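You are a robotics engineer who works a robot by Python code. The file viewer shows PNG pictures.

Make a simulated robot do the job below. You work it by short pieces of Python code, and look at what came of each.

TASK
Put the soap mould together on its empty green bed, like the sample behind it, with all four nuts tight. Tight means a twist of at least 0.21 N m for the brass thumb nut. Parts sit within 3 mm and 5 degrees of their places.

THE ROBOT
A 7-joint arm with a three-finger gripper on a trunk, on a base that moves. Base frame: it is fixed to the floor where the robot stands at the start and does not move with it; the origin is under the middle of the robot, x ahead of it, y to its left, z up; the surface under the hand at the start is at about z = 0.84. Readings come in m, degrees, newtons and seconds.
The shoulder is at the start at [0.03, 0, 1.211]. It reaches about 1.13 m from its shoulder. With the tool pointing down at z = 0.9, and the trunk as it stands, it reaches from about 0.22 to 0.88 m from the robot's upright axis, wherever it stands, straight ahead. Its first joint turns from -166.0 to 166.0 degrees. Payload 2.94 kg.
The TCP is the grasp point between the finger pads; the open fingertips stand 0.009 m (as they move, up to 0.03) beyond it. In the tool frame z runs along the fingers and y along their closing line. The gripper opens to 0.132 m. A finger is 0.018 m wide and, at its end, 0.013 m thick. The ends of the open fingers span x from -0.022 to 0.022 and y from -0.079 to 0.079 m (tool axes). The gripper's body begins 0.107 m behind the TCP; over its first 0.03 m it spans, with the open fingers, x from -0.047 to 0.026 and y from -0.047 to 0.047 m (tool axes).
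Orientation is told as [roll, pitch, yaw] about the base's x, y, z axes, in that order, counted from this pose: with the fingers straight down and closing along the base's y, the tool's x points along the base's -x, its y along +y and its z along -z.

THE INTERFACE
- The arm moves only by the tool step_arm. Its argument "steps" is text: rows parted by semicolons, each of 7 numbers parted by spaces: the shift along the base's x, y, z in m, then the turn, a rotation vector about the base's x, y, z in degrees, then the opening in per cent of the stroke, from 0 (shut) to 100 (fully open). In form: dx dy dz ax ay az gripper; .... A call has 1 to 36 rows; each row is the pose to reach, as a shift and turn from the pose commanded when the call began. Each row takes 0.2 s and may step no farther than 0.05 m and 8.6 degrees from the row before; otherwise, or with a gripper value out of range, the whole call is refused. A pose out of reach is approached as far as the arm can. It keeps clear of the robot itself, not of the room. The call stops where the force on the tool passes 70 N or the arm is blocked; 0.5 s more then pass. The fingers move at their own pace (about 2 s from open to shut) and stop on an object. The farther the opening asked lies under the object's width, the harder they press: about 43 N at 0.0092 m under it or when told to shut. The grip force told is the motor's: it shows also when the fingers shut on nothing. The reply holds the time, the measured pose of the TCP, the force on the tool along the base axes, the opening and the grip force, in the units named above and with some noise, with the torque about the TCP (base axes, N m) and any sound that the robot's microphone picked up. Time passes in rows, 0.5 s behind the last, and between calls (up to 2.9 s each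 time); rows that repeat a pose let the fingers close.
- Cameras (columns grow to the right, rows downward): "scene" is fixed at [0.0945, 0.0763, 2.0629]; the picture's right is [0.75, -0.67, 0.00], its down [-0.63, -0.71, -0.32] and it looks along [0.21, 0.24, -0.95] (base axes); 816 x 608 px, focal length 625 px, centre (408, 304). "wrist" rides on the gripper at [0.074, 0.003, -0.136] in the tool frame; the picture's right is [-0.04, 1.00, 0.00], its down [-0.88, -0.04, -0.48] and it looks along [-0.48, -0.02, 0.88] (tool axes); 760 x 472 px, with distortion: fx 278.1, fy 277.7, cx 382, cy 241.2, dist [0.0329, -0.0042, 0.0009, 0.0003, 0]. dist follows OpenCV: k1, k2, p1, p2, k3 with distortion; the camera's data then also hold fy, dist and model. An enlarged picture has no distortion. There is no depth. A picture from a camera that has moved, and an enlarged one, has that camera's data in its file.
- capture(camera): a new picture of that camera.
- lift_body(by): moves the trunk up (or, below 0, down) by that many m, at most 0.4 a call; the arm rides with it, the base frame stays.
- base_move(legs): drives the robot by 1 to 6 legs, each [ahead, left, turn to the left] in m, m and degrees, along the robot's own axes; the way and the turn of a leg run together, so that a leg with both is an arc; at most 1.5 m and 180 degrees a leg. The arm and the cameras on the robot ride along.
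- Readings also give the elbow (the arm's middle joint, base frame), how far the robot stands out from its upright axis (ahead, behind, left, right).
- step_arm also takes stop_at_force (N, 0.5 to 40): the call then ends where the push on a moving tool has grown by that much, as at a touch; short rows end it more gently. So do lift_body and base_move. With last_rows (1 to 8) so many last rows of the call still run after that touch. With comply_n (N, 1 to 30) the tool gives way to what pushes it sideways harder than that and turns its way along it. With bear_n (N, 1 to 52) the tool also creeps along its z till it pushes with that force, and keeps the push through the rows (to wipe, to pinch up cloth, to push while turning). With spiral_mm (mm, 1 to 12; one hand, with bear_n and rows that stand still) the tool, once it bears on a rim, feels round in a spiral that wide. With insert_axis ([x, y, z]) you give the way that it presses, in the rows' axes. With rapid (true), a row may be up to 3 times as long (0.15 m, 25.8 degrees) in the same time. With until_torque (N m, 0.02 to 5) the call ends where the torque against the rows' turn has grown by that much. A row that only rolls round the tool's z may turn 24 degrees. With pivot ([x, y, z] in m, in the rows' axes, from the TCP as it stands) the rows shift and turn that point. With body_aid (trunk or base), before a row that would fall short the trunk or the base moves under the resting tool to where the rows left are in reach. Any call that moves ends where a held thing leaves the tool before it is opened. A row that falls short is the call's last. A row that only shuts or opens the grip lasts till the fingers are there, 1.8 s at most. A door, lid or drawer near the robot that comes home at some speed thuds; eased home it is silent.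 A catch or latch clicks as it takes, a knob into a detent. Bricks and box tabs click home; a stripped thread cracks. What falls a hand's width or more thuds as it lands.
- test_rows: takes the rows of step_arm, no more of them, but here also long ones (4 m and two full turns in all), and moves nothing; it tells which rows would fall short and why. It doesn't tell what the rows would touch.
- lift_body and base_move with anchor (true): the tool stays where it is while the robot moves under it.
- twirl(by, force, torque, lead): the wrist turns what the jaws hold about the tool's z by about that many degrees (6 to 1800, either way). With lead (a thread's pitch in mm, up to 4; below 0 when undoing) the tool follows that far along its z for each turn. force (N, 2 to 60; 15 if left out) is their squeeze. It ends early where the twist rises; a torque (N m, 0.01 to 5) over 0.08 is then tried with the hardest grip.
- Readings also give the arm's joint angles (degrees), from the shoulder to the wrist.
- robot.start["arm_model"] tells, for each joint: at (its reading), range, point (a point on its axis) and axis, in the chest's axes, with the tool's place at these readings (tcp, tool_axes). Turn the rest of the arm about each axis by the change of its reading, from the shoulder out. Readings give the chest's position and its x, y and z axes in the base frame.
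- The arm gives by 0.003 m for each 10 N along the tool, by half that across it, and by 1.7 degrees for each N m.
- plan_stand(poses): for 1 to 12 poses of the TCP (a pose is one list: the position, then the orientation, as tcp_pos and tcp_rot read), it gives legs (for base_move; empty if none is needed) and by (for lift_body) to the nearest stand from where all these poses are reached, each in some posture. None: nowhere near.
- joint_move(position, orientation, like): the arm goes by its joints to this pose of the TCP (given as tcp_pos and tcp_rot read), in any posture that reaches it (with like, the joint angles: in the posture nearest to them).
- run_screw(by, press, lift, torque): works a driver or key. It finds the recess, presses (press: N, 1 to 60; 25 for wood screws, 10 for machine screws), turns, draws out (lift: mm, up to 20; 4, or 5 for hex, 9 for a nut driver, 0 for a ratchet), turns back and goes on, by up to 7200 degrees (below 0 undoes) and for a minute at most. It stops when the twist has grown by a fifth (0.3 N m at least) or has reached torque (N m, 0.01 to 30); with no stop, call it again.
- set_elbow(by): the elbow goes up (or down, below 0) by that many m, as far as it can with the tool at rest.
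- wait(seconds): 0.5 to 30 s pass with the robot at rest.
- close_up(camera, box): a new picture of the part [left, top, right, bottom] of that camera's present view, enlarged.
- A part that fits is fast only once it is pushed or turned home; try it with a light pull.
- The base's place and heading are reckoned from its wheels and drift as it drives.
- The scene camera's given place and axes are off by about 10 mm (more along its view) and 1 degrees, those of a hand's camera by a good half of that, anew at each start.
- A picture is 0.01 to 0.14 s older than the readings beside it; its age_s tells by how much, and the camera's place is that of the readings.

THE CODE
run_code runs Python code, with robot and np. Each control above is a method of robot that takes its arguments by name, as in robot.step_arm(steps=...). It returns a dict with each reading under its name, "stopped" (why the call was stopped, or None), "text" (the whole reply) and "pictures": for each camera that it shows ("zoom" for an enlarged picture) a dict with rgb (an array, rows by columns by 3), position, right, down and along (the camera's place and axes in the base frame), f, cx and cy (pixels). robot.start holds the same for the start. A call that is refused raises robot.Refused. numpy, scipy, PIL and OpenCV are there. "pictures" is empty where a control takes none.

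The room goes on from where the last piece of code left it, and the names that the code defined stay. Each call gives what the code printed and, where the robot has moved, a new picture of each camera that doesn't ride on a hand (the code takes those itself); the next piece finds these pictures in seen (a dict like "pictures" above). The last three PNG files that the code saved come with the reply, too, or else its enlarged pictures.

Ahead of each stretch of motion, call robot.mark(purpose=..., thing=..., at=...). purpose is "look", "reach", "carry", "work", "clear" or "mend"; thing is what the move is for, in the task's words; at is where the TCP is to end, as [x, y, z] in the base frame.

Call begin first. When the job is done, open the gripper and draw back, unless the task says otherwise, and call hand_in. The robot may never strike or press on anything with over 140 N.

Request:
begin()

```text
The code runs in /workdir/runs/start0.
t: 0.0
tcp_pos: [0.516, -0.1624, 1.185]
tcp_rot: [0.0, 0.1, -0.1]
wrist_force: [-0.4, -0.3, -0.8]
ft_torque: [0.01, 0.02, 0.01]
finger_gap: 0.1319
grasp_force: 0.0
joint angles: [18.7, 4.1, 15.7, 100.8, 0.1, 59.2, -18.7]
elbow: [0.1563, -0.0395, 1.631]
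trunk travel left (down, up): [-0.275, 0.265]
robot x, y, heading: [0.0019, -0.0029, 0.1]
stands out: [0.575, 0.27, 0.307, 0.27]
chest position: [0.004, -0.0004, 1.2103]
chest axes: [[1.0, 0.0, -0.0037], [0.0, 1.0, 0.0001], [0.0037, -0.0001, 1.0]]
at 0 s; pictures: scene
```

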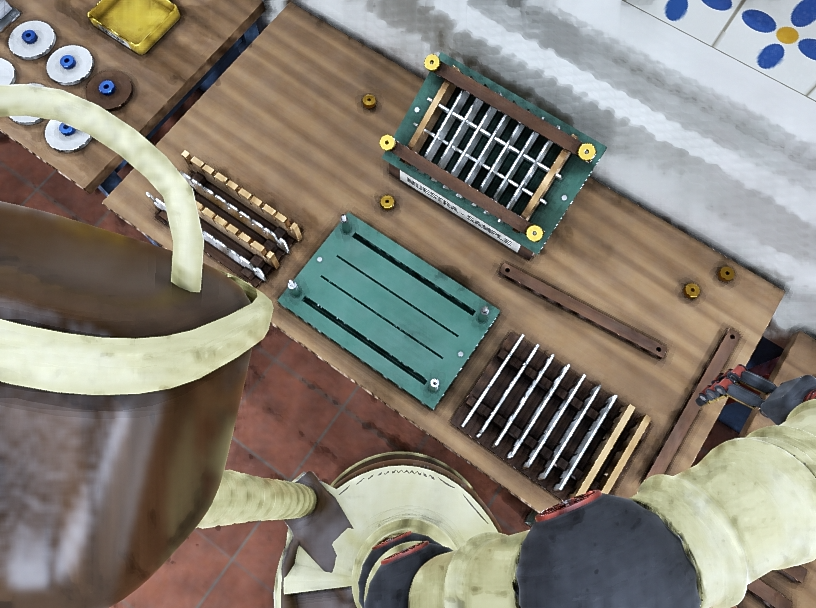

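```python
from PIL import Image
import cv2, json
print({k:(v if k not in('pictures',) else None) for k,v in robot.start.items()})
p=robot.start['pictures']['scene']
print({k:v for k,v in p.items() if k!='rgb'})
def zoom(cam,box,name):
    r=robot.close_up(camera=cam,box=box)
    z=r['pictures']['zoom']
    Image.fromarray(z['rgb']).save(name)
    return z
zS=zoom('scene',[370,40,620,270],'a.png')
zB=zoom('scene',[265,200,515,420],'b.png')
zR=zoom('scene',[440,320,670,520],'c.png')
print({k:v for k,v in zS.items() if k!='rgb'}, zS['rgb'].shape)
```

```text
{'stopped': None, 'text': 't: 0.0\ntcp_pos: [0.516, -0.1624, 1.185]\ntcp_rot: [0.0, 0.1, -0.1]\nwrist_force: [-0.4, -0.3, -0.8]\nft_torque: [0.01, 0.02, 0.01]\nfinger_gap: 0.1319\ngrasp_force: 0.0\njoint angles: [18.7, 4.1, 15.7, 100.8, 0.1, 59.2, -18.7]\nelbow: [0.1563, -0.0395, 1.631]\ntrunk travel left (down, up): [-0.275, 0.265]\nrobot x, y, heading: [0.0019, -0.0029, 0.1]\nstands out: [0.575, 0.27, 0.307, 0.27]\nchest position: [0.004, -0.0004, 1.2103]\nchest axes: [[1.0, 0.0, -0.0037], [0.0, 1.0, 0.0001], [0.0037, -0.0001, 1.0]]', 't': 0.0, 'tcp_pos': [0.516, -0.1624, 1.185], 'tcp_rot': [0.0, 0.1, -0.1], 'wrist_force': [-0.4, -0.3, -0.8], 'ft_torque': [0.01, 0.02, 0.01], 'finger_gap': 0.1319, 'grasp_force': 0.0, 'joint angles': [18.7, 4.1, 15.7, 100.8, 0.1, 59.2, -18.7], 'elbow': [0.1563, -0.0395, 1.631], 'trunk travel left (down, up)': [-0.275, 0.265], 'robot x, y, heading': [0.0019, -0.0029, 0.1], 'stands out': [0.575, 0.27, 0.307, 0.27], 'chest position': [0.004, -0.0004, 1.2103], 'chest axes': [[1.0, 0.0, -0.0037], [0.0, 1.0, 0.0001], [0.0037, -0.0001, 1.0]], 'pictures': None, 'arm_model': {'at': [18.65, 4.14, 15.74, 100.81, 0.05, 59.16, -18.68], 'range': [[-164.0, 164.0], [-84.0, 118.0], [-26.0, 95.0], [2.0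, 147.0], [-164.0, 164.0], [-115.0, 115.0], [-172.0, 172.0]], 'point': [[0.0262, 0.0001, -0.1768], [0.0255, 0.0001, 0.0012], [0.04, -0.0051, 0.2242], [0.1484, -0.0419, 0.4208], [0.2762, -0.085, 0.3896], [0.5054, -0.1622, 0.2471], [0.5059, -0.1622, 0.1771]], 'axis': [[0.0037, -0.0001, -1.0], [0.3198, 0.9475, 0.0011], [0.3198, 0.9475, 0.0011], [0.3198, 0.9475, 0.0011], [0.8166, -0.2751, -0.5075], [0.3203, 0.9473, 0.0019], [0.0064, -0.0002, -1.0]], 'slides': [False, False, False, False, False, False, False], 'tcp': [0.5072, -0.1622, -0.0209], 'tool_axes': [[-1.0, 0.0, -0.0064], [0.0, 1.0, -0.0002], [0.0064, -0.0002, -1.0]]}}
{'position': array([0.0945, 0.0763, 2.0629]), 'right': array([ 0.7465, -0.6654,  0.    ]), 'down': array([-0.6304, -0.7073, -0.3199]), 'along': array([ 0.2129,  0.2388, -0.9474]), 'f': 625.1, 'cx': 408.0, 'cy': 304.0, 'age_s': 0.059}
{'position': array([0.0945, 0.0763, 2.0629]), 'right': array([ 0.7465, -0.6654,  0.    ]), 'down': array([-0.6304, -0.7073, -0.3199]), 'along': array([ 0.2129,  0.2388, -0.9474]), 'f': 1652.5, 'cx': 178.0, 'cy': 697.9, 'age_s': 0.059} (608, 816, 3)
at 0 s; pictures: a.png, b.png, c.png
```

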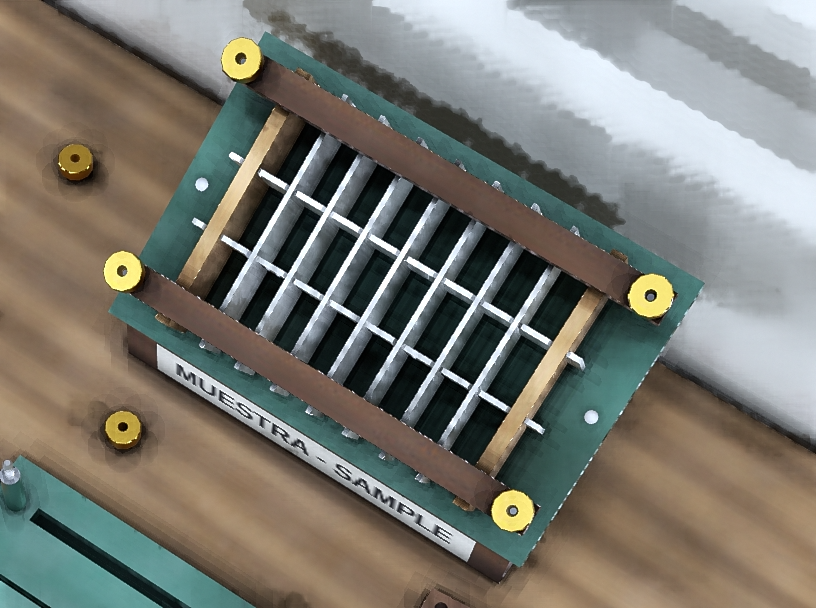

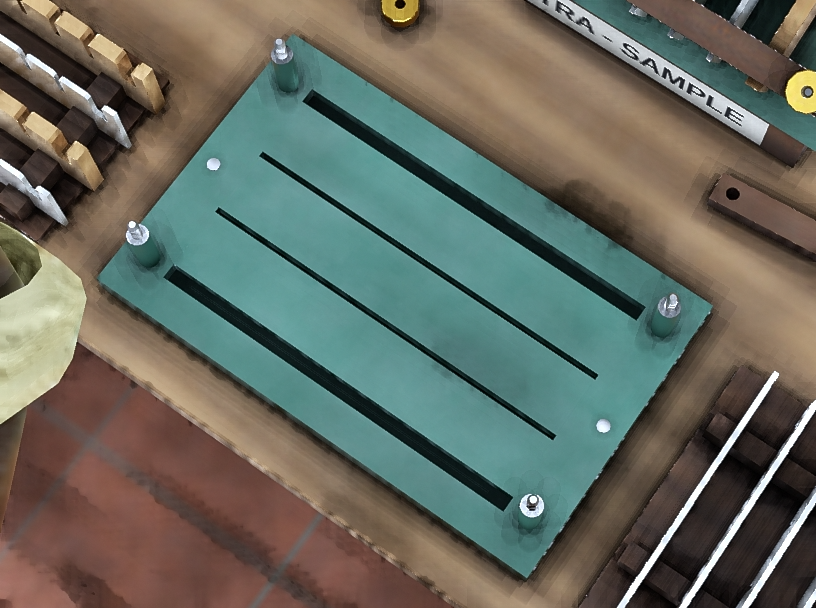

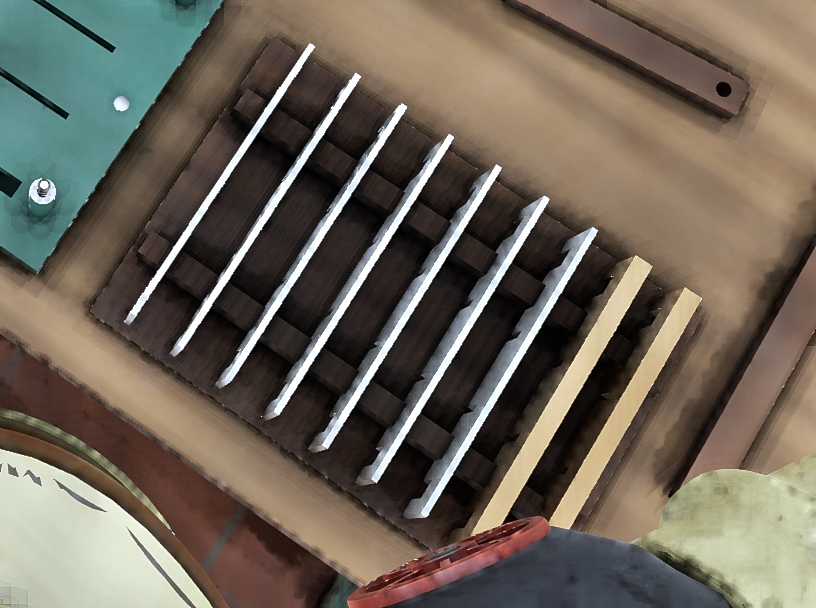

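```python
zL=zoom('scene',[130,135,320,295],'a.png')
zN=zoom('scene',[620,250,800,500],'b.png')
r=robot.capture(camera='wrist')
w0=r['pictures']['wrist']
Image.fromarray(w0['rgb']).resize((1520,944),Image.LANCZOS).save('c.png')
print({k:v for k,v in w0.items() if k!='rgb'})
```

```text
{'position': array([ 0.4443, -0.1605,  1.3215]), 'right': array([0.0429, 0.9991, 0.001 ]), 'down': array([ 0.8797, -0.0383,  0.4738]), 'along': array([ 0.4735, -0.0195, -0.8806]), 'f': 278.1, 'cx': 382.0, 'cy': 241.2, 'fy': 277.7, 'dist': array([ 0.0329, -0.0042,  0.0009,  0.0003,  0.    ]), 'model': 'radial', 'age_s': 0.043}
at 0 s; pictures: a.png, b.png, c.png
```

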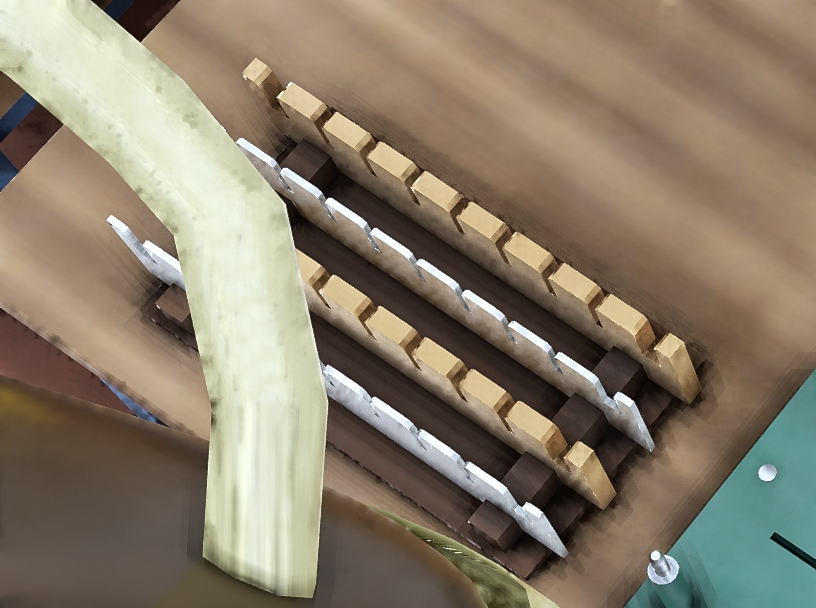

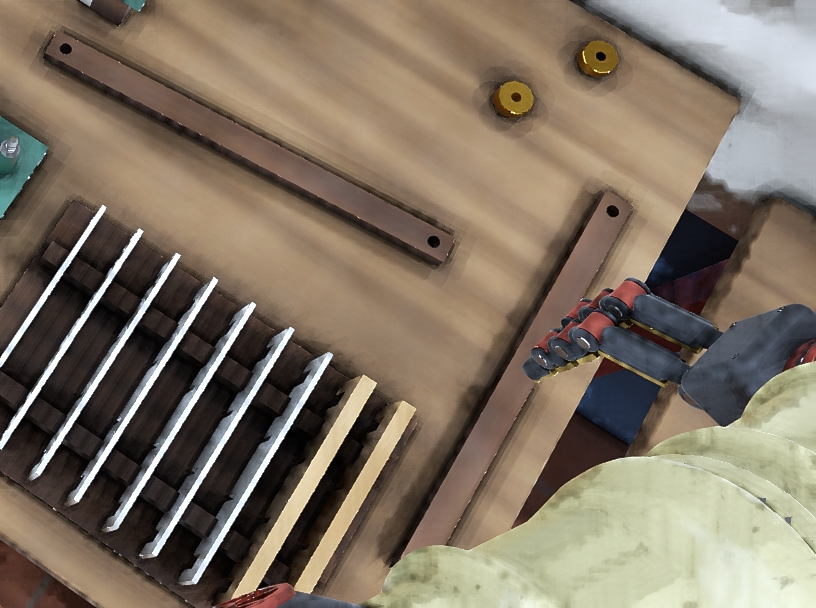

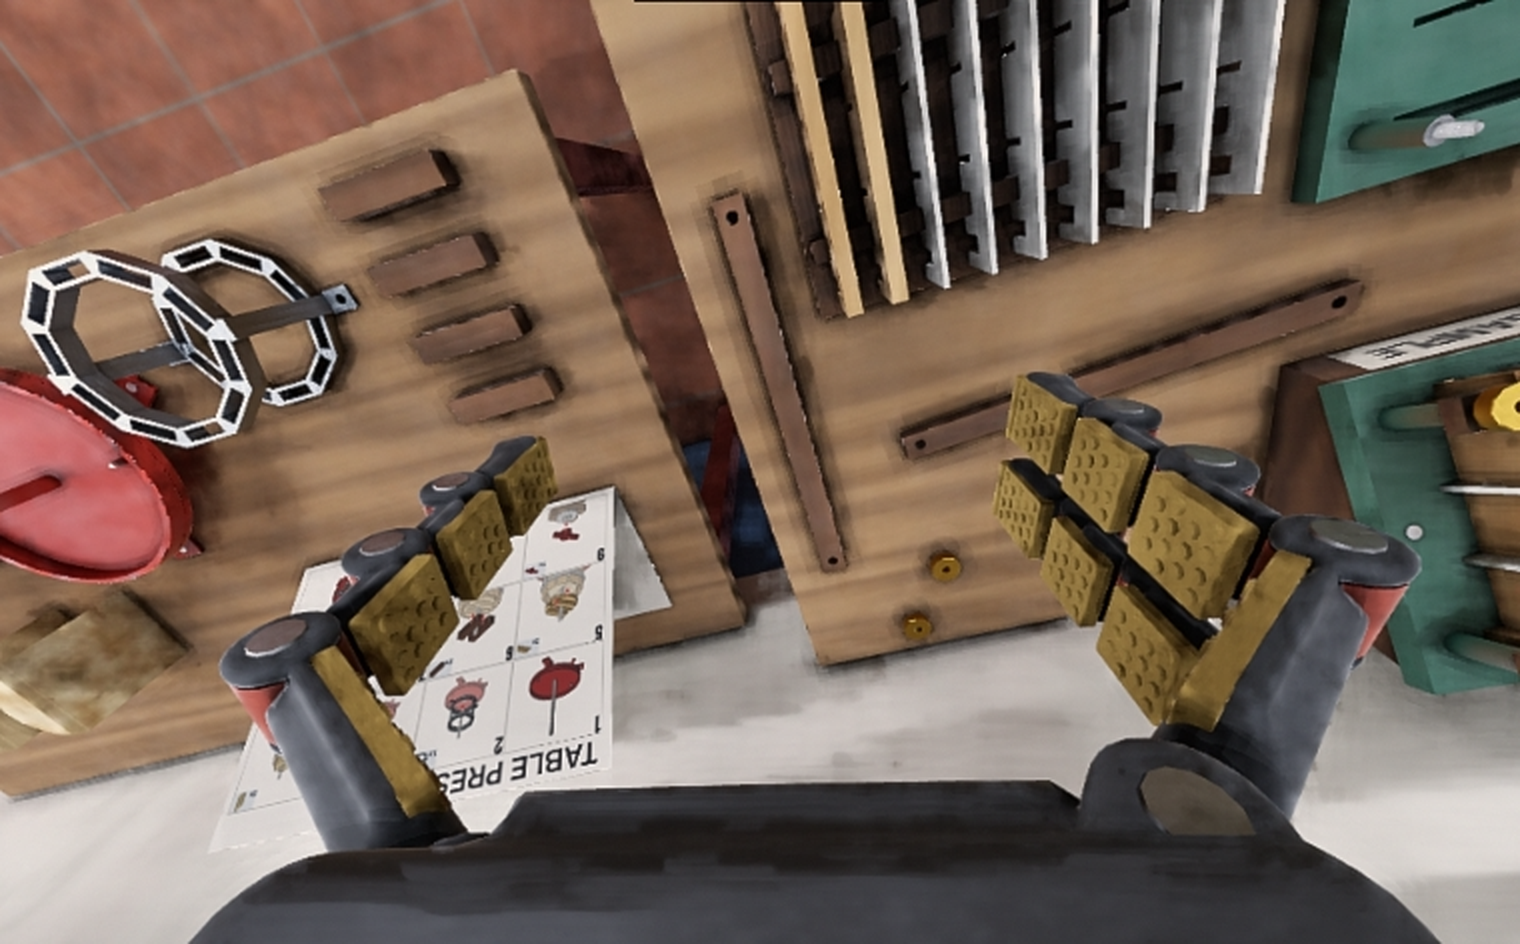

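```python
def ray(p,u,v):
    if 'dist' in p and p.get('dist') is not None and np.any(p['dist']):
        K=np.array([[p['f'],0,p['cx']],[0,p.get('fy',p['f']),p['cy']],[0,0,1.]])
        x,y=cv2.undistortPoints(np.array([[[u,v]]],float),K,np.array(p['dist'],float))[0,0]
    else:
        x,y=(u-p['cx'])/p['f'],(v-p['cy'])/p.get('fy',p['f'])
    d=np.array(p['right'])*x+np.array(p['down'])*y+np.array(p['along'])
    return np.array(p['position']),d/np.linalg.norm(d)
def onz(p,u,v,z):
    o,d=ray(p,u,v); return o+d*(z-o[2])/d[2]
def proj(p,X):
    X=np.atleast_2d(X)-np.array(p['position'])
    c=np.stack([X@np.array(p['right']),X@np.array(p['down']),X@np.array(p['along'])],1)
    x,y=c[:,0]/c[:,2],c[:,1]/c[:,2]
    if p.get('dist') is not None:
        k1,k2,p1,p2,k3=p['dist']; r2=x*x+y*y; s=1+k1*r2+k2*r2*r2+k3*r2**3
        x,y=x*s+2*p1*x*y+p2*(r2+2*x*x), y*s+p1*(r2+2*y*y)+2*p2*x*y
    return np.stack([p['f']*x+p['cx'],p.get('fy',p['f'])*y+p['cy']],1)
np.set_printoptions(precision=4,suppress=True,linewidth=150)
for n,(u,v) in dict(c1=(297,35),c2=(712,306),c3=(527,578),c4=(99,279),g1a=(310,96),g1b=(642,313),g2a=(261,154),g2b=(597,377),g3a=(217,209),g3b=(555,437),g4a=(170,272),g4b=(509,504),d1=(213,164),d2=(603,426)).items():
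    print(n,onz(zB,u,v,0.86))
z1=zoom('scene',[375,45,511,146],'a.png')
z2=zoom('scene',[490,130,626,231],'b.png')
z3=zoom('scene',[380,130,550,260],'c.png')
```

```text
c1 [0.4091 0.6159 0.86  ]
c2 [0.4943 0.2449 0.86  ]
c3 [0.2589 0.1882 0.86  ]
c4 [0.172  0.5601 0.86  ]
g1a [0.3833 0.5697 0.86  ]
g1b [0.4523 0.2751 0.86  ]
g2a [0.3247 0.5576 0.86  ]
g2b [0.3945 0.2616 0.86  ]
g3a [0.2718 0.5451 0.86  ]
g3b [0.3417 0.2491 0.86  ]
g4a [0.2145 0.5296 0.86  ]
g4b [0.2846 0.2351 0.86  ]
d1 [0.2925 0.5753 0.86  ]
d2 [0.3728 0.2322 0.86  ]
at 0 s; pictures: a.png, b.png, c.png
```

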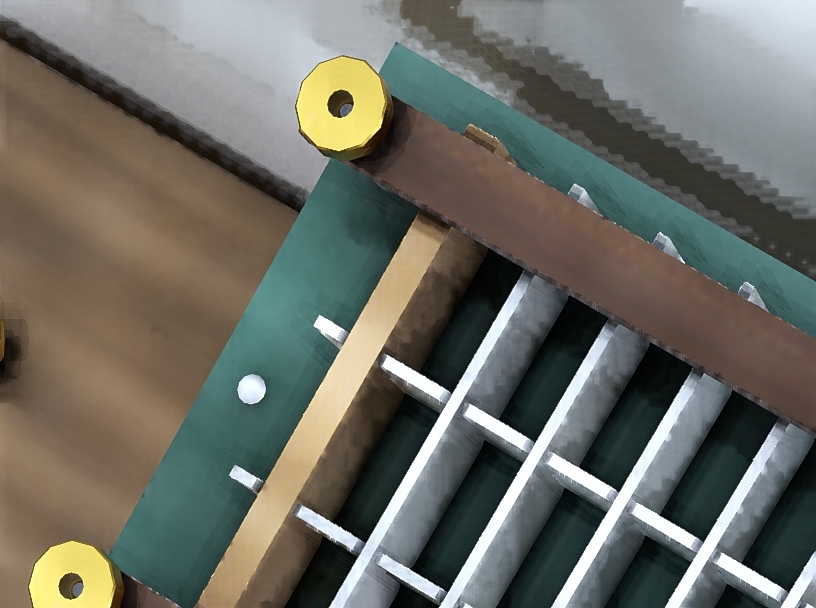

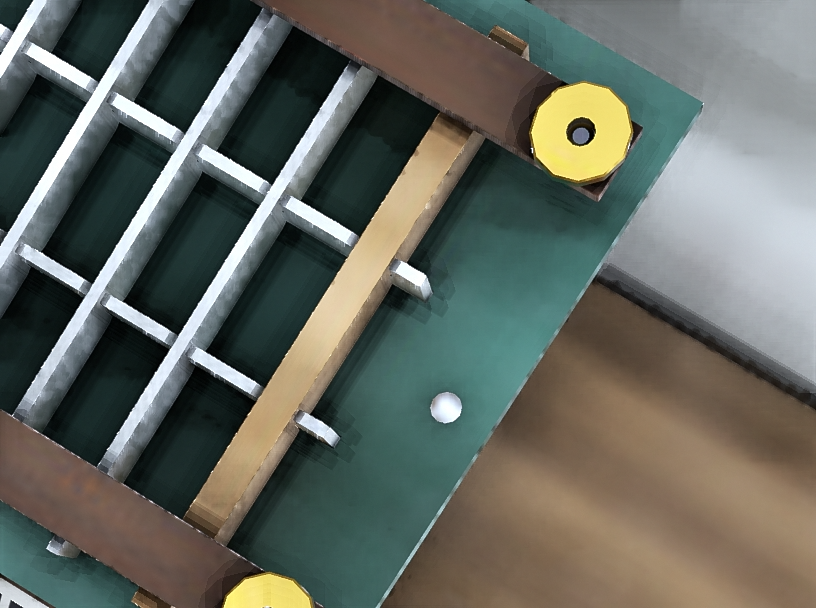

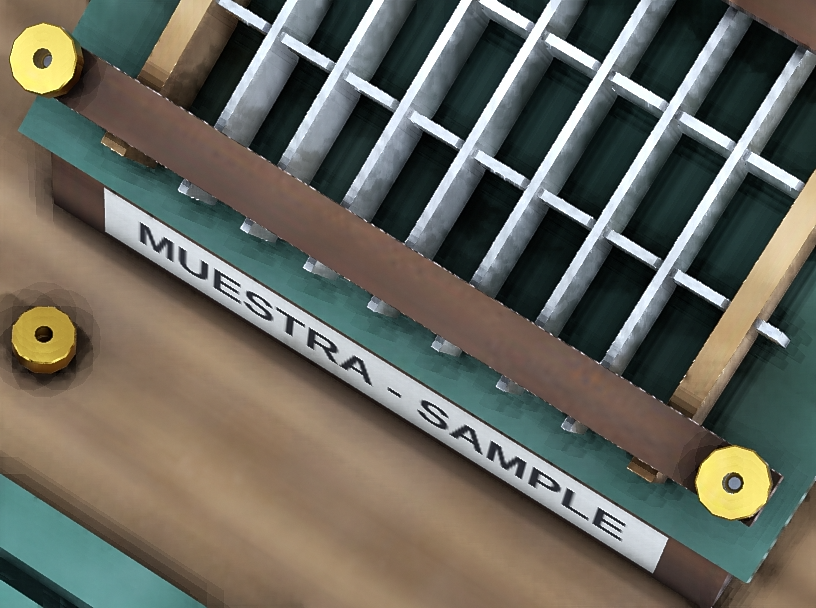

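```python
S0=robot.start['pictures']['scene']
for n,(u,v,z) in dict(nut1=(369,100,.86),nut2=(387,201,.86),nut3=(692,290,.86),nut4=(727,272,.86),b1a=(508,268,.85),b1b=(659,350,.85),b2a=(732,335,.85),tabNL=(104,203,.84),tabFL=(290,2,.84),tabFR=(783,290,.84),tabN=(440,440,.84)).items():
    X=onz(S0,u,v,z);print(n,X,np.hypot(*X[:2]))
for n,(u,v) in dict(w1a=(250,65),w1b=(678,342),s1a=(238,141),s1b=(627,400),w2b=(585,452),s2a=(108,217),s2b=(535,512)).items():
    print(n,onz(zL,u,v,.89))
for n,(u,v) in dict(a1=(311,45),b1=(128,321),a7=(594,229),b7=(420,515),a8=(643,261),a9=(692,293)).items():
    print(n,onz(zR,u,v,.89))
for n,(u,v) in dict(p1=(279,44),p2=(672,298),p3=(532,499),p4=(133,226)).items():
    print(n,onz(zB,u,v,.92))
# triangulate with the wrist picture
def tri(obs):
    A=np.zeros((3,3));b=np.zeros(3)
    for p,u,v in obs:
        o,d=ray(p,u,v);M=np.eye(3)-np.outer(d,d);A+=M;b+=M@o
    X=np.linalg.solve(A,b)
    return X,[np.round(proj(p,X)[0]-[u,v],1) for p,u,v in obs]
print(tri([(zN,612,211),(w0,833/2,561/2)]))
print(tri([(zN,433,242),(w0,921/2,444/2)]))
print(tri([(zN,65,48),(w0,1339/2,302/2)]))
print(tri([(zN,516,97),(w0,946/2,568/2)]))
print(tri([(zB,672,298),(w0,1480/2,128/2)]))
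print(tri([(zB,712,306),(w0,1316/2,200/2)]))
print(tri([(zR,311,45),(w0,1258/2,192/2)]))
print(tri([(zR,692,293),(w0,853/2,316/2)]))
```

```text
nut1 [0.6254 0.8057 0.86  ] 1.0199046561473293
nut2 [0.4867 0.5841 0.86  ] 0.7602922651735186
nut3 [0.8188 0.0153 0.86  ] 0.8189838959618333
nut4 [ 0.9035 -0.0071  0.86  ] 0.9034917908280999
b1a [0.5758 0.3023 0.85  ] 0.6503162342937815
b1b [ 0.6769 -0.0242  0.85  ] 0.6773793430439943
b2a [ 0.8104 -0.1014  0.85  ] 0.8167317098872903
tabNL [0.0286 1.0002 0.84  ] 1.0005674804973013
tabFL [0.6753 1.1654 0.84  ] 1.3469350317502033
tabFR [ 0.9722 -0.1117  0.84  ] 0.9786216322005585
tabN [0.2315 0.1374 0.84  ] 0.2692586923793129
w1a [0.2265 0.9525 0.89  ]
w1b [0.3    0.6548 0.89  ]
s1a [0.1931 0.9167 0.89  ]
s1b [0.2579 0.646  0.89  ]
w2b [0.2223 0.637  0.89  ]
s2a [0.1115 0.9252 0.89  ]
s2b [0.1813 0.6272 0.89  ]
a1 [0.4833 0.1755 0.89  ]
b1 [0.2756 0.126  0.89  ]
a7 [ 0.5304 -0.0253  0.89  ]
b7 [ 0.3265 -0.0718  0.89  ]
a8 [ 0.5381 -0.0589  0.89  ]
a9 [ 0.5458 -0.0921  0.89  ]
p1 [0.3789 0.5922 0.92  ]
p2 [0.4576 0.2592 0.92  ]
p3 [0.2889 0.2194 0.92  ]
p4 [0.2105 0.5513 0.92  ]
(array([ 0.8105, -0.1034,  0.8356]), [array([-6.7,  2. ]), array([-1. ,  2.3])])
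(array([ 0.6705, -0.0229,  0.8497]), [array([-5.3,  5.2]), array([0.2, 3.2])])
(array([0.5619, 0.298 , 0.8518]), [array([-5.8,  8.5]), array([0.8, 5.4])])
(array([0.822 , 0.0163, 0.8429]), [array([-8.6,  3.9]), array([-0.9,  3.4])])
(array([0.4467, 0.2546, 0.9322]), [array([-4.6,  9.1]), array([1.3, 6.2])])
(array([0.4854, 0.2416, 0.861 ]), [array([-5.3, 10.4]), array([1.4, 5.8])])
(array([0.4746, 0.1723, 0.8946]), [array([-4.8, 10.3]), array([1.5, 5.3])])
(array([ 0.5404, -0.0942,  0.8918]), [array([-2.2,  8.1]), array([1.7, 3. ])])
at 0 s; pictures: none, as the robot has not moved
```

```python
za=zoom('wrist',[370,0,650,175],'a.png')
zb=zoom('wrist',[610,0,760,110],'b.png')
zc=zoom('wrist',[620,150,760,360],'c.png')
print({k:v for k,v in za.items() if k!='rgb'}, za['rgb'].shape)
print({k:v for k,v in zb.items() if k!='rgb'}, zb['rgb'].shape)
```

```text
{'position': array([ 0.4443, -0.1605,  1.3215]), 'right': array([0.0429, 0.9991, 0.001 ]), 'down': array([ 0.8797, -0.0383,  0.4738]), 'along': array([ 0.4735, -0.0195, -0.8806]), 'f': 764.5, 'cx': 37.9, 'cy': 650.5, 'age_s': 0.043} (473, 760, 3)
{'position': array([ 0.4443, -0.1605,  1.3215]), 'right': array([0.0429, 0.9991, 0.001 ]), 'down': array([ 0.8797, -0.0383,  0.4738]), 'along': array([ 0.4735, -0.0195, -0.8806]), 'f': 1220.2, 'cx': -894.8, 'cy': 1025.1, 'age_s': 0.043} (473, 760, 3)
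at 0 s; pictures: a.png, b.png, c.png
```

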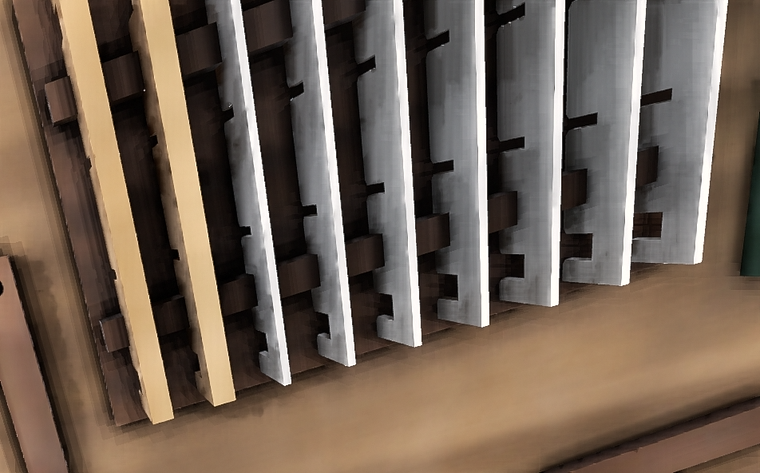

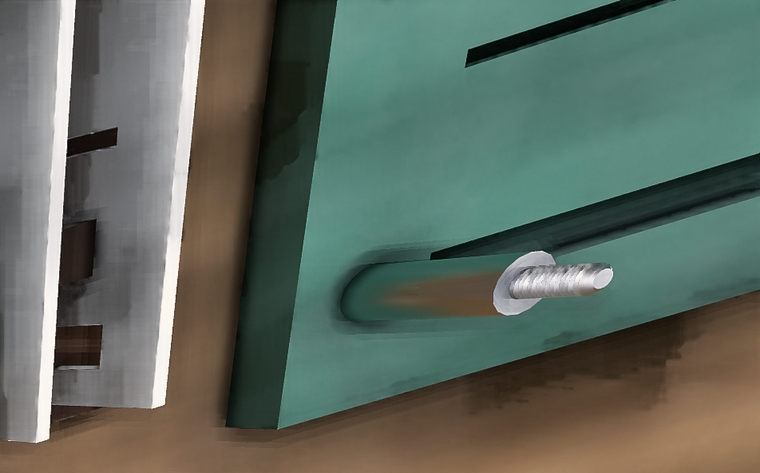

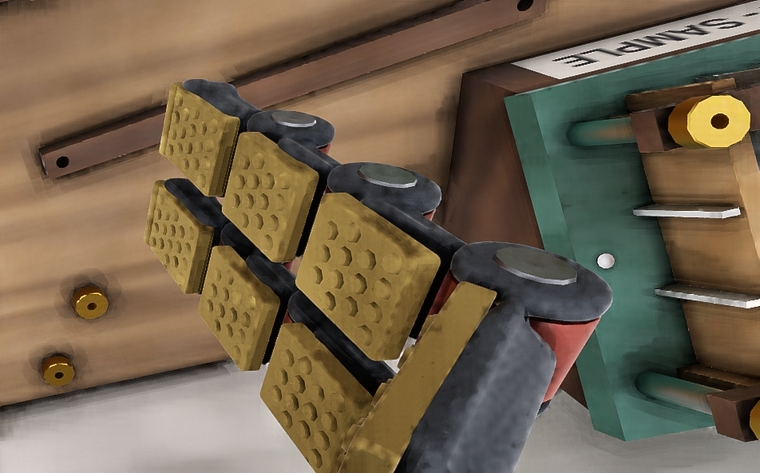

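```python
from scipy.spatial.transform import Rotation as Rot, Slerp
from scipy.interpolate import CubicSpline, PchipInterpolator
import pickle
R0=np.diag([-1.,1,-1])
def Rof(rpy): return Rot.from_euler('xyz',rpy,degrees=True).as_matrix()@R0
ST={'r':robot.start,'g':100.}
LOG=[]
def upd(r,show=True):
    ST['r']=r; LOG.append({k:v for k,v in r.items() if k!='pictures'})
    if show: print('t',r.get('t'),'p',r['tcp_pos'],'rot',r['tcp_rot'],'F',r['wrist_force'],'T',r['ft_torque'],'gap',r['finger_gap'],'gf',r['grasp_force'],'stop',r['stopped'])
    extra=[l for l in r['text'].split('\n') if not l.startswith(('t:','tcp_','wrist_force','ft_torque','finger_gap','grasp_force','joint angles','elbow','trunk travel','robot x','stands out','chest '))]
    if show and extra: print('   ',extra)
    return r
def pos(): return np.array(ST['r']['tcp_pos'],float)
def rot(): return Rof(ST['r']['tcp_rot'])
def fmt(rows): return '; '.join(' '.join('%.5f'%x for x in r) for r in rows)
def pct(gap): return float(np.clip(gap/0.132*100,0,100))
def plan(pts,rpy=None,g=None,vmax=0.04,wmax=7.,ease=(True,True),hold=0,nmin=2,rot_span=(0,1),g_span=(0,1),p0=None,Rs=None):
    p0=pos() if p0 is None else p0; Rs=rot() if Rs is None else Rs
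    P=np.vstack([p0]+[np.array(q,float) for q in pts])
    d=np.r_[0,np.cumsum(np.maximum(np.linalg.norm(np.diff(P,axis=0),axis=1),1e-6))]
    cs=PchipInterpolator(d/d[-1],P)
    ss=np.linspace(0,1,400); Q=cs(ss); L=np.r_[0,np.cumsum(np.linalg.norm(np.diff(Q,axis=0),axis=1)+1e-9)]
    rv=np.zeros(3) if rpy is None else Rot.from_matrix(Rof(rpy)@Rs.T).as_rotvec(degrees=True)
    g0=ST['g']; g1=g0 if g is None else g
    for n in range(nmin,200):
        t=np.arange(1,n+1)/n
        tt=np.linspace(0,1,501); a=min(0.5,3.0/n)
        v=np.ones_like(tt)
        if ease[0]: v=np.minimum(v,0.15+tt/a)
        if ease[1]: v=np.minimum(v,0.1+(1-tt)/a)
        s=np.cumsum(v); s=(s-s[0])/(s[-1]-s[0]); s=np.interp(t,tt,s)
        X=cs(np.interp(s*L[-1],L,ss))
        sr=np.clip((s-rot_span[0])/(rot_span[1]-rot_span[0]),0,1)
        sg=np.clip((s-g_span[0])/(g_span[1]-g_span[0]),0,1)
        if np.max(np.linalg.norm(np.diff(np.vstack([p0,X]),axis=0),axis=1))<=vmax and np.max(np.diff(np.r_[0,sr]))*np.linalg.norm(rv)<=wmax: break
    rows=[list(X[i]-p0)+list(rv*sr[i])+[g0+(g1-g0)*sg[i]] for i in range(n)]
    rows+= [rows[-1]]*hold
    return rows
def run(rows,show=True,**kw):
    r=robot.step_arm(steps=fmt(rows),**kw); ST['g']=rows[-1][6]
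    return upd(r,show)
def go(pts,rpy=None,g=None,kw={},show=True,**k):
    rows=plan(pts,rpy,g,**k)
    assert len(rows)<=36,len(rows)
    return run(rows,show,**kw)
PICS={}
def snap(name,save=None):
    r=robot.capture(camera='wrist'); p=r['pictures']['wrist']; PICS[name]=p
    p['tcp']=pos(); p['rpy']=list(ST['r']['tcp_rot'])
    if save: Image.fromarray(p['rgb']).resize((1520,944),Image.LANCZOS).save(save)
    return p
def wz(name,box,save=None):
    r=robot.close_up(camera='wrist',box=[int(round(b)) for b in box]); p=r['pictures']['zoom']; PICS[name]=p
    p['tcp']=pos(); p['rpy']=list(ST['r']['tcp_rot'])
    if save: Image.fromarray(p['rgb']).save(save)
    return p
for n,p in dict(w0=w0,w0a=za,w0b=zb,w0c=zc).items():
    p['tcp']=pos(); p['rpy']=list(ST['r']['tcp_rot']); PICS[n]=p
r=robot.capture(camera='wrist'); print(r.keys(), r['text'])
rows=plan([[0.45,0.10,1.11]],[0,0,25],g=70)
print(robot.test_rows(steps=fmt(rows))['text'])
print(robot.test_rows(steps=fmt([[0.263-0.516,0.804+0.1624,0.885-1.185,0,0,103.2,25]]))['text'])
robot.mark(purpose='reach',thing='long wood strip in the left rack',at=[0.263,0.804,0.885])
run(rows)
snap('w1','a.png');
```

```text
dict_keys(['stopped', 'text', 'taken', 'pictures']) taken
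every row is in reach
every row is in reach
t 4.0 p [0.4481, 0.1004, 1.1124] rot [-0.1, -0.3, 25.2] F [0.4, -0.7, -0.1] T [0.01, 0.0, -0.02] gap 0.0924 gf 0.0 stop None
    ["joints allow a turn about the tool's z of: [180.0, -160.0]"]
at 4 s; pictures: scene, a.png
```

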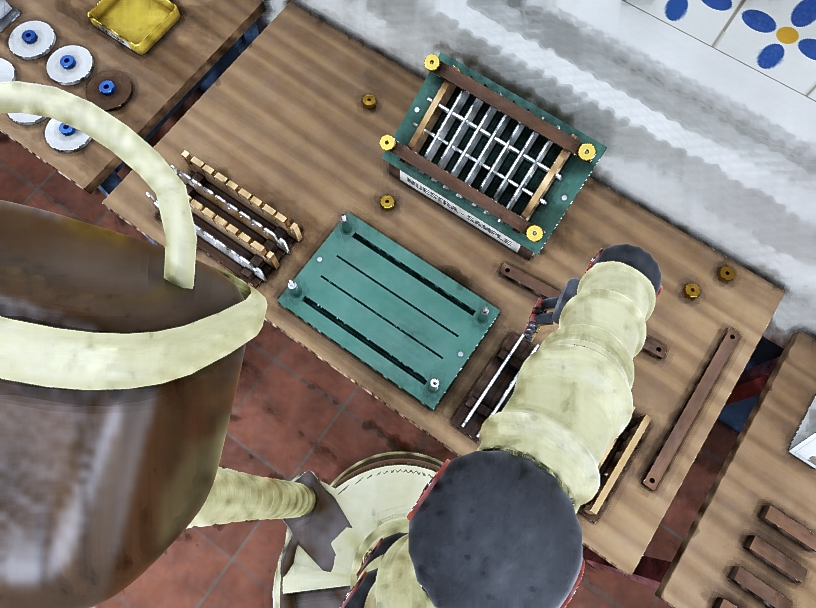

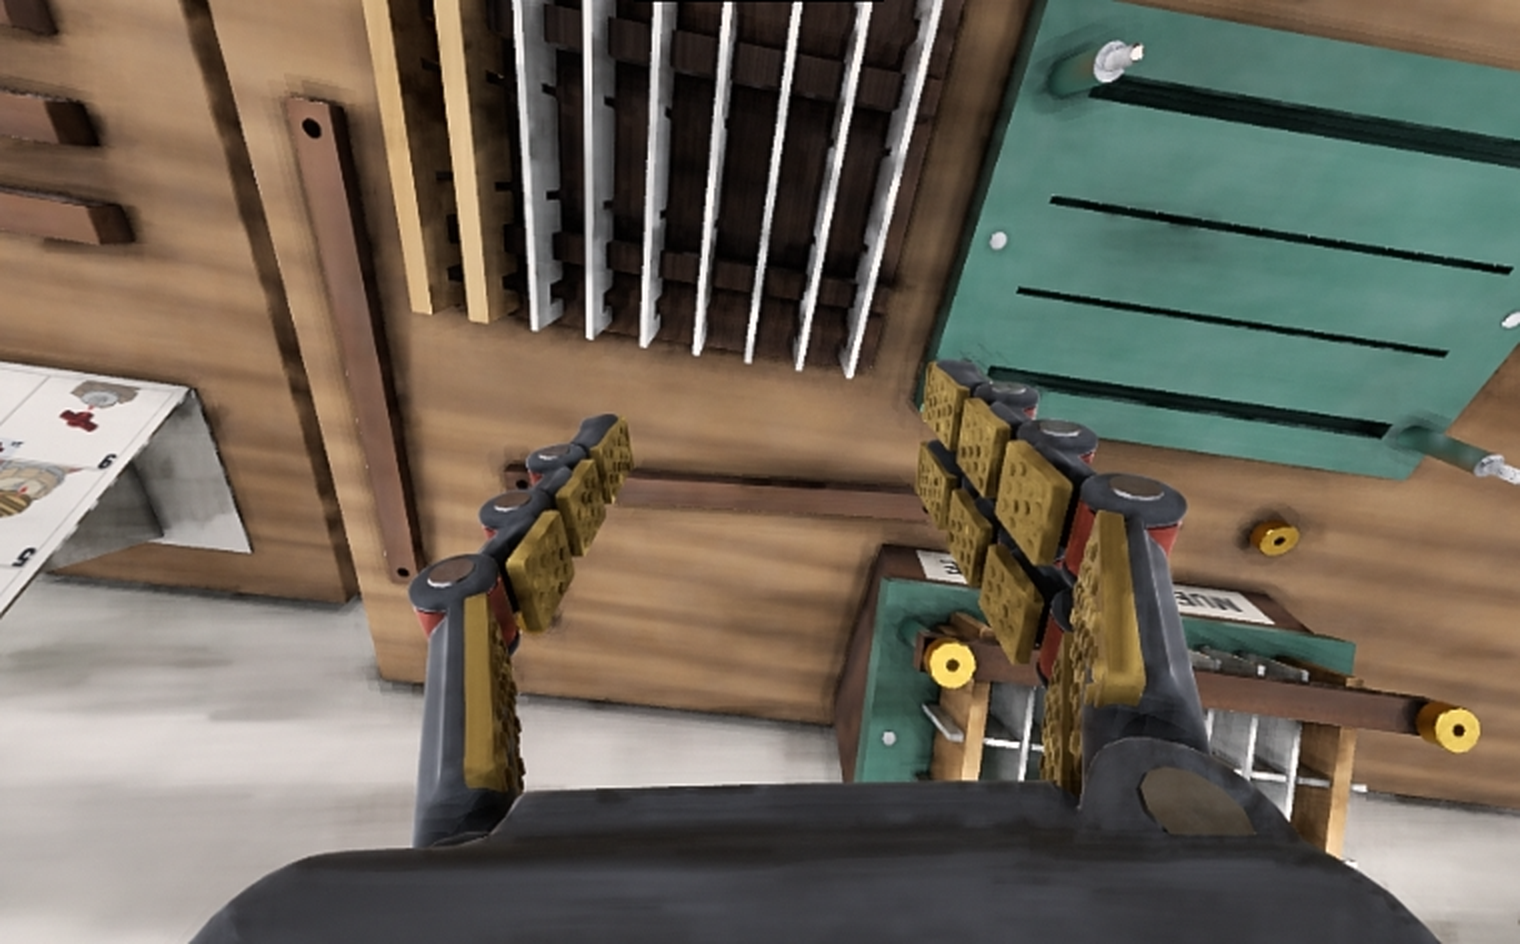

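```python
import time
def hires(name,box=(0,0,760,400),zoomf=4.):
    # stitched pinhole picture from enlarged tiles
    tw,th=760/zoomf,472/zoomf
    l,t,r_,b=box
    nx=int(np.ceil((r_-l)/(tw*0.86)-1e-6)); ny=int(np.ceil((b-t)/(th*0.86)-1e-6))
    xs=np.linspace(l,r_-tw,nx) if nx>1 else [(l+r_-tw)/2]; ys=np.linspace(t,b-th,ny) if ny>1 else [(t+b-th)/2]
    tiles=[]
    for y in ys:
        for x in xs:
            x=np.clip(x,0,760-tw);y=np.clip(y,0,472-th)
            tiles.append(robot.close_up(camera='wrist',box=[int(round(x)),int(round(y)),int(round(x+tw)),int(round(y+th))])['pictures']['zoom'])
    F=278*zoomf
    x0=min((0-q['cx'])/q['f'] for q in tiles);x1=max((q['rgb'].shape[1]-q['cx'])/q['f'] for q in tiles)
    y0=min((0-q['cy'])/q['f'] for q in tiles);y1=max((q['rgb'].shape[0]-q['cy'])/q['f'] for q in tiles)
    W,H=int((x1-x0)*F),int((y1-y0)*F); cx,cy=-x0*F,-y0*F
    acc=np.zeros((H,W,3),np.float32);wt=np.zeros((H,W),np.float32)
    for q in tiles:
        s=F/q['f']; M=np.array([[s,0,cx-s*q['cx']],[0,s,cy-s*q['cy']]])
        h,w=q['rgb'].shape[:2]
        ww=np.minimum.outer(np.minimum(np.arange(h),np.arange(h)[::-1]),np.minimum(np.arange(w),np.arange(w)[::-1])).astype(np.float32); ww=np.clip(ww,0,25)**2
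        ww=cv2.warpAffine(ww,M,(W,H))
        acc+=cv2.warpAffine(q['rgb'],M,(W,H),flags=cv2.INTER_LINEAR).astype(np.float32)*ww[...,None]; wt+=ww
    q=tiles[0]
    p=dict(rgb=(acc/np.maximum(wt,1e-6)[...,None]).astype(np.uint8),position=q['position'],right=q['right'],down=q['down'],along=q['along'],f=F,cx=cx,cy=cy,tcp=pos(),rpy=list(ST['r']['tcp_rot']))
    p['spread']=np.ptp([q['position'] for q in tiles],axis=0)
    PICS[name]=p; return p
t0=time.time()
h1=hires('h1'); print(time.time()-t0,h1['rgb'].shape,h1['spread'],h1['position'],PICS['w1']['position'])
Image.fromarray(h1['rgb']).save('a.png')
S1=seen['scene']; print({k:v for k,v in S1.items() if k!='rgb'})
print(ST['r']['text'])
```

```text
22.135370016098022 (1577, 2951, 3) [0. 0. 0.] [0.3815 0.0708 1.248 ] [0.3815 0.0708 1.248 ]
{'position': array([0.0945, 0.0763, 2.0629]), 'right': array([ 0.7465, -0.6654,  0.    ]), 'down': array([-0.6304, -0.7073, -0.3199]), 'along': array([ 0.2129,  0.2388, -0.9474]), 'f': 625.1, 'cx': 408.0, 'cy': 304.0, 'age_s': 0.05}
t: 4.0
tcp_pos: [0.4481, 0.1004, 1.1124]
tcp_rot: [-0.1, -0.3, 25.2]
wrist_force: [0.4, -0.7, -0.1]
ft_torque: [0.01, 0.0, -0.02]
finger_gap: 0.0924
grasp_force: 0.0
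joint angles: [-13.3, -4.1, 22.5, 114.5, 0.1, 46.6, -12.0]
elbow: [0.1207, 0.0206, 1.6336]
joints allow a turn about the tool's z of: [180.0, -160.0]
trunk travel left (down, up): [-0.275, 0.265]
robot x, y, heading: [0.0019, -0.0029, 0.1]
stands out: [0.507, 0.27, 0.31, 0.27]
chest position: [0.0046, 0.0038, 1.2098]
chest axes: [[1.0, 0.0, -0.0029], [0.0, 1.0, -0.0015], [0.0029, 0.0015, 1.0]]
at 4 s; pictures: none, as the robot has not moved
```

View /workdir/runs/start0/a.png

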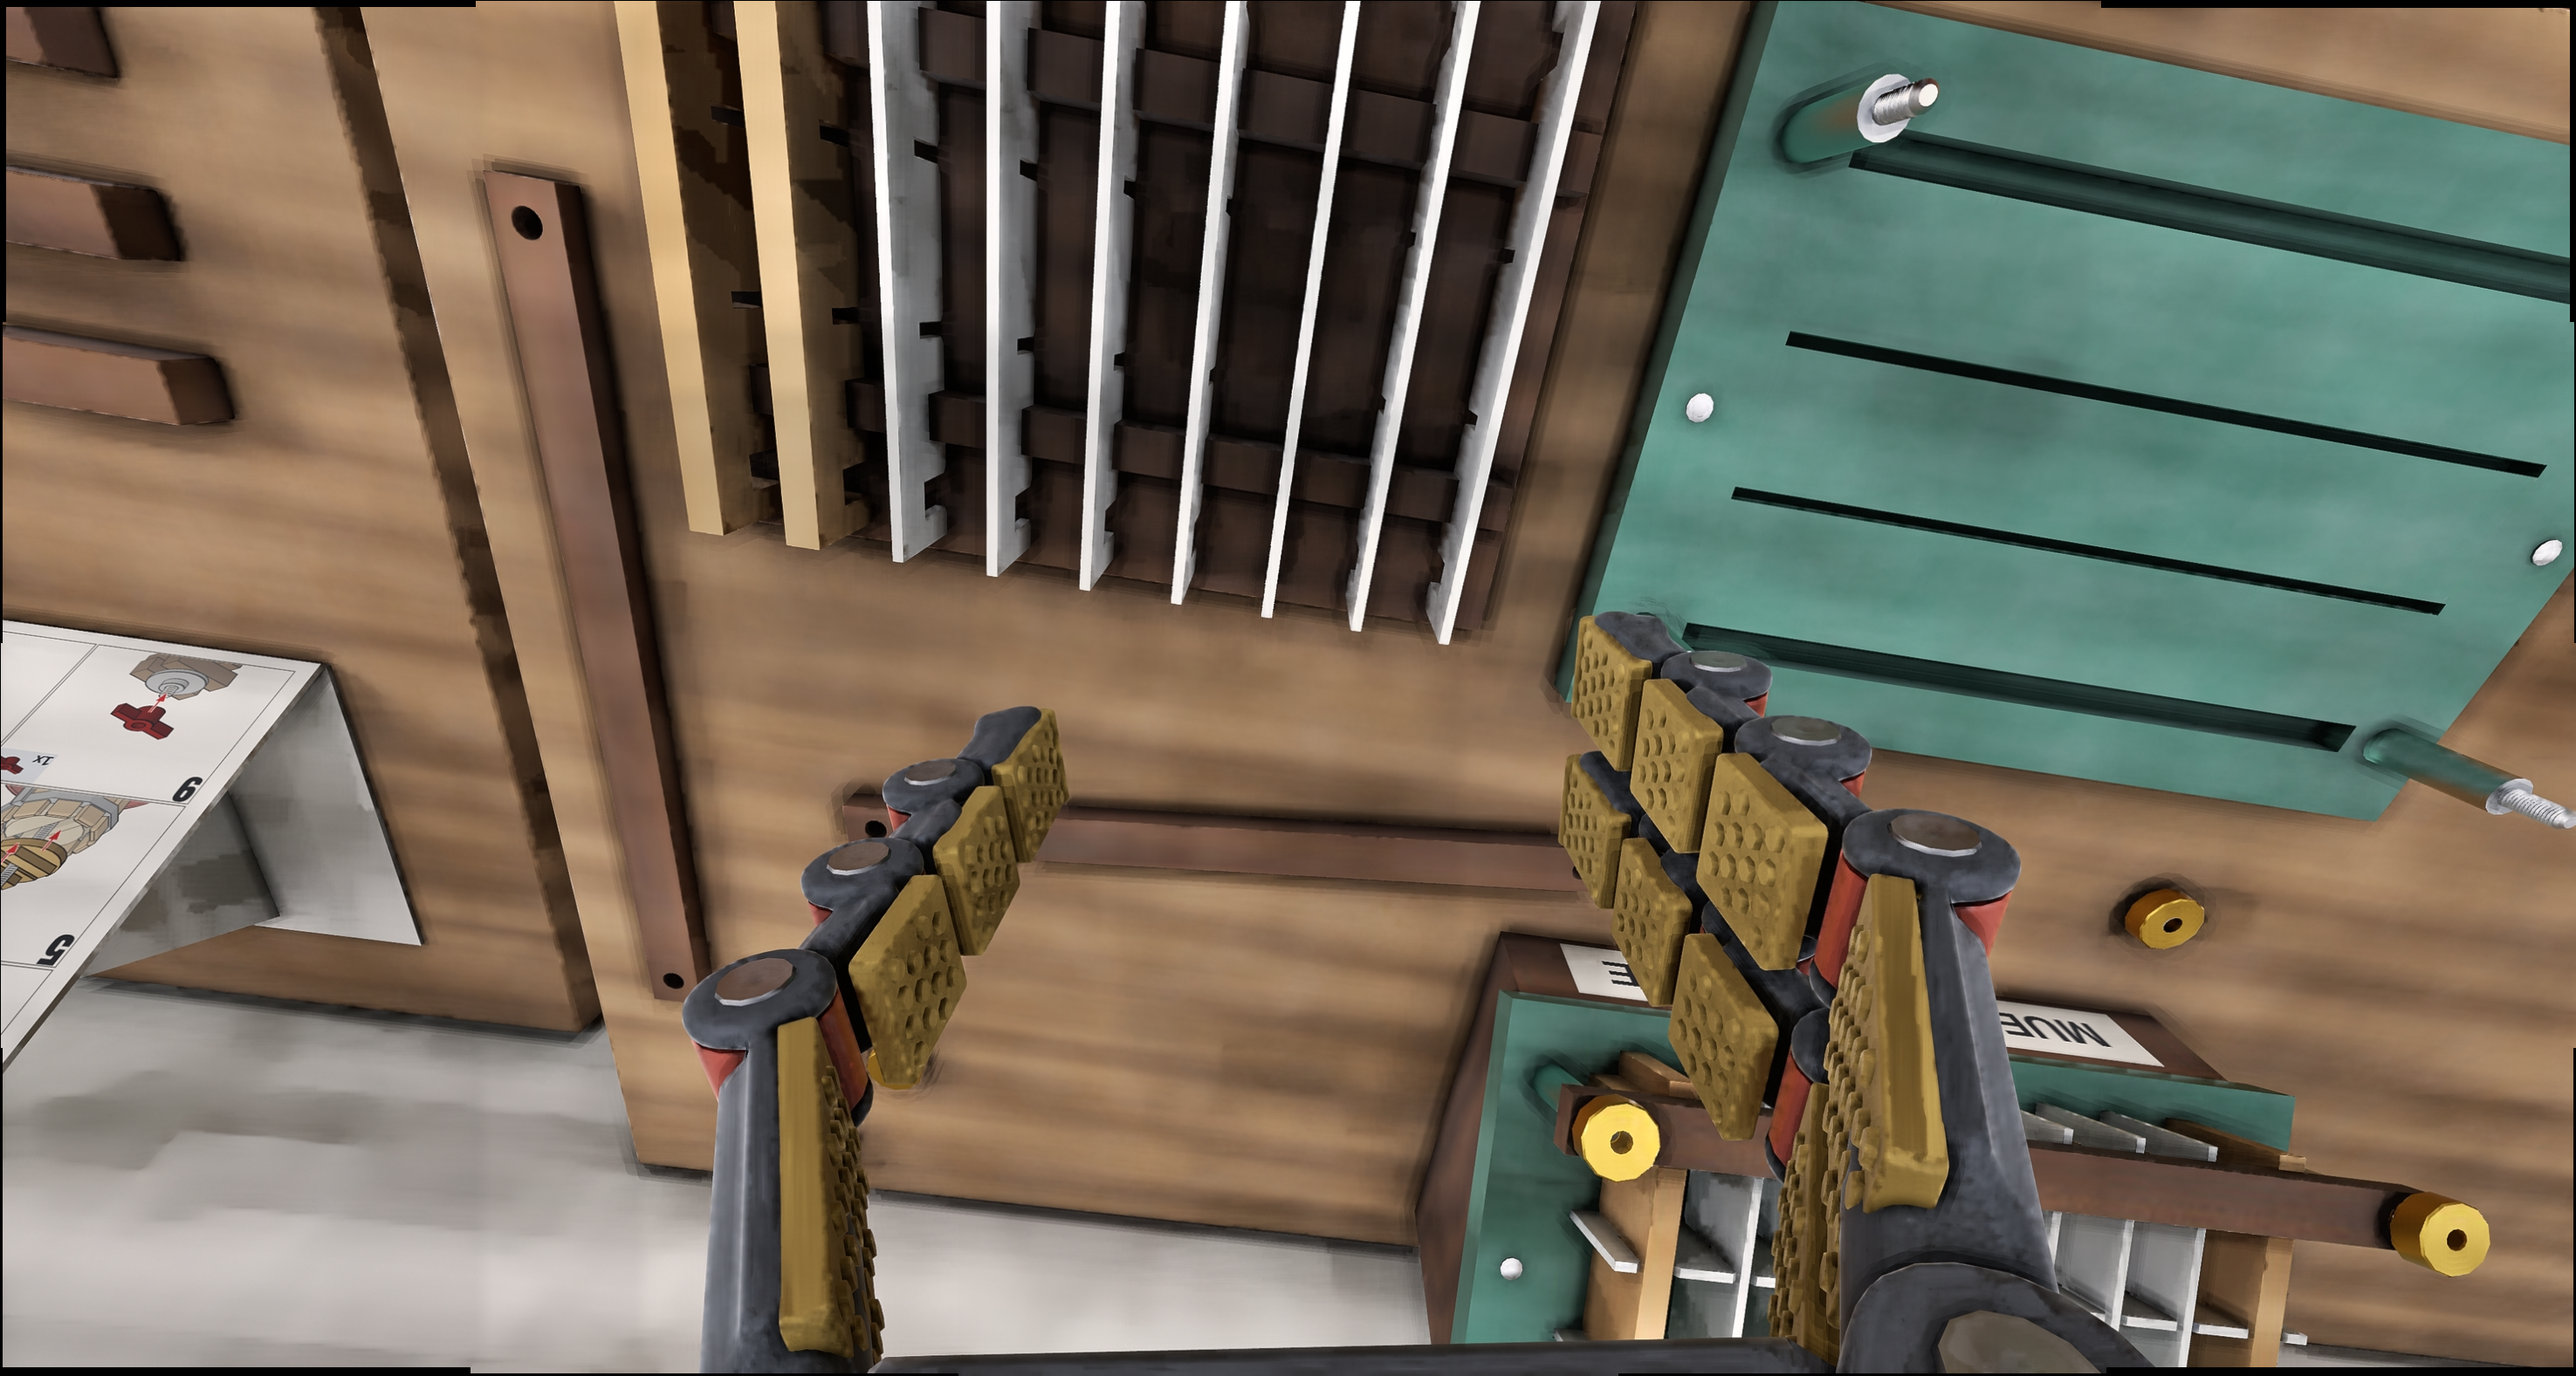

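```python
go([[0.385,0.30,1.06]],[0,0,70],g=45,hold=1)
h2=hires('h2'); Image.fromarray(h2['rgb']).save('h2.png')
snap('w2','a.png');
```

```text
t 7.0 p [0.3851, 0.2998, 1.0578] rot [-0.1, 0.1, 70.1] F [0.2, -0.5, -0.3] T [-0.01, -0.02, 0.01] gap 0.0587 gf 0.0 stop None
    ["joints allow a turn about the tool's z of: [200.0, -140.0]"]
at 7 s; pictures: scene, a.png
```

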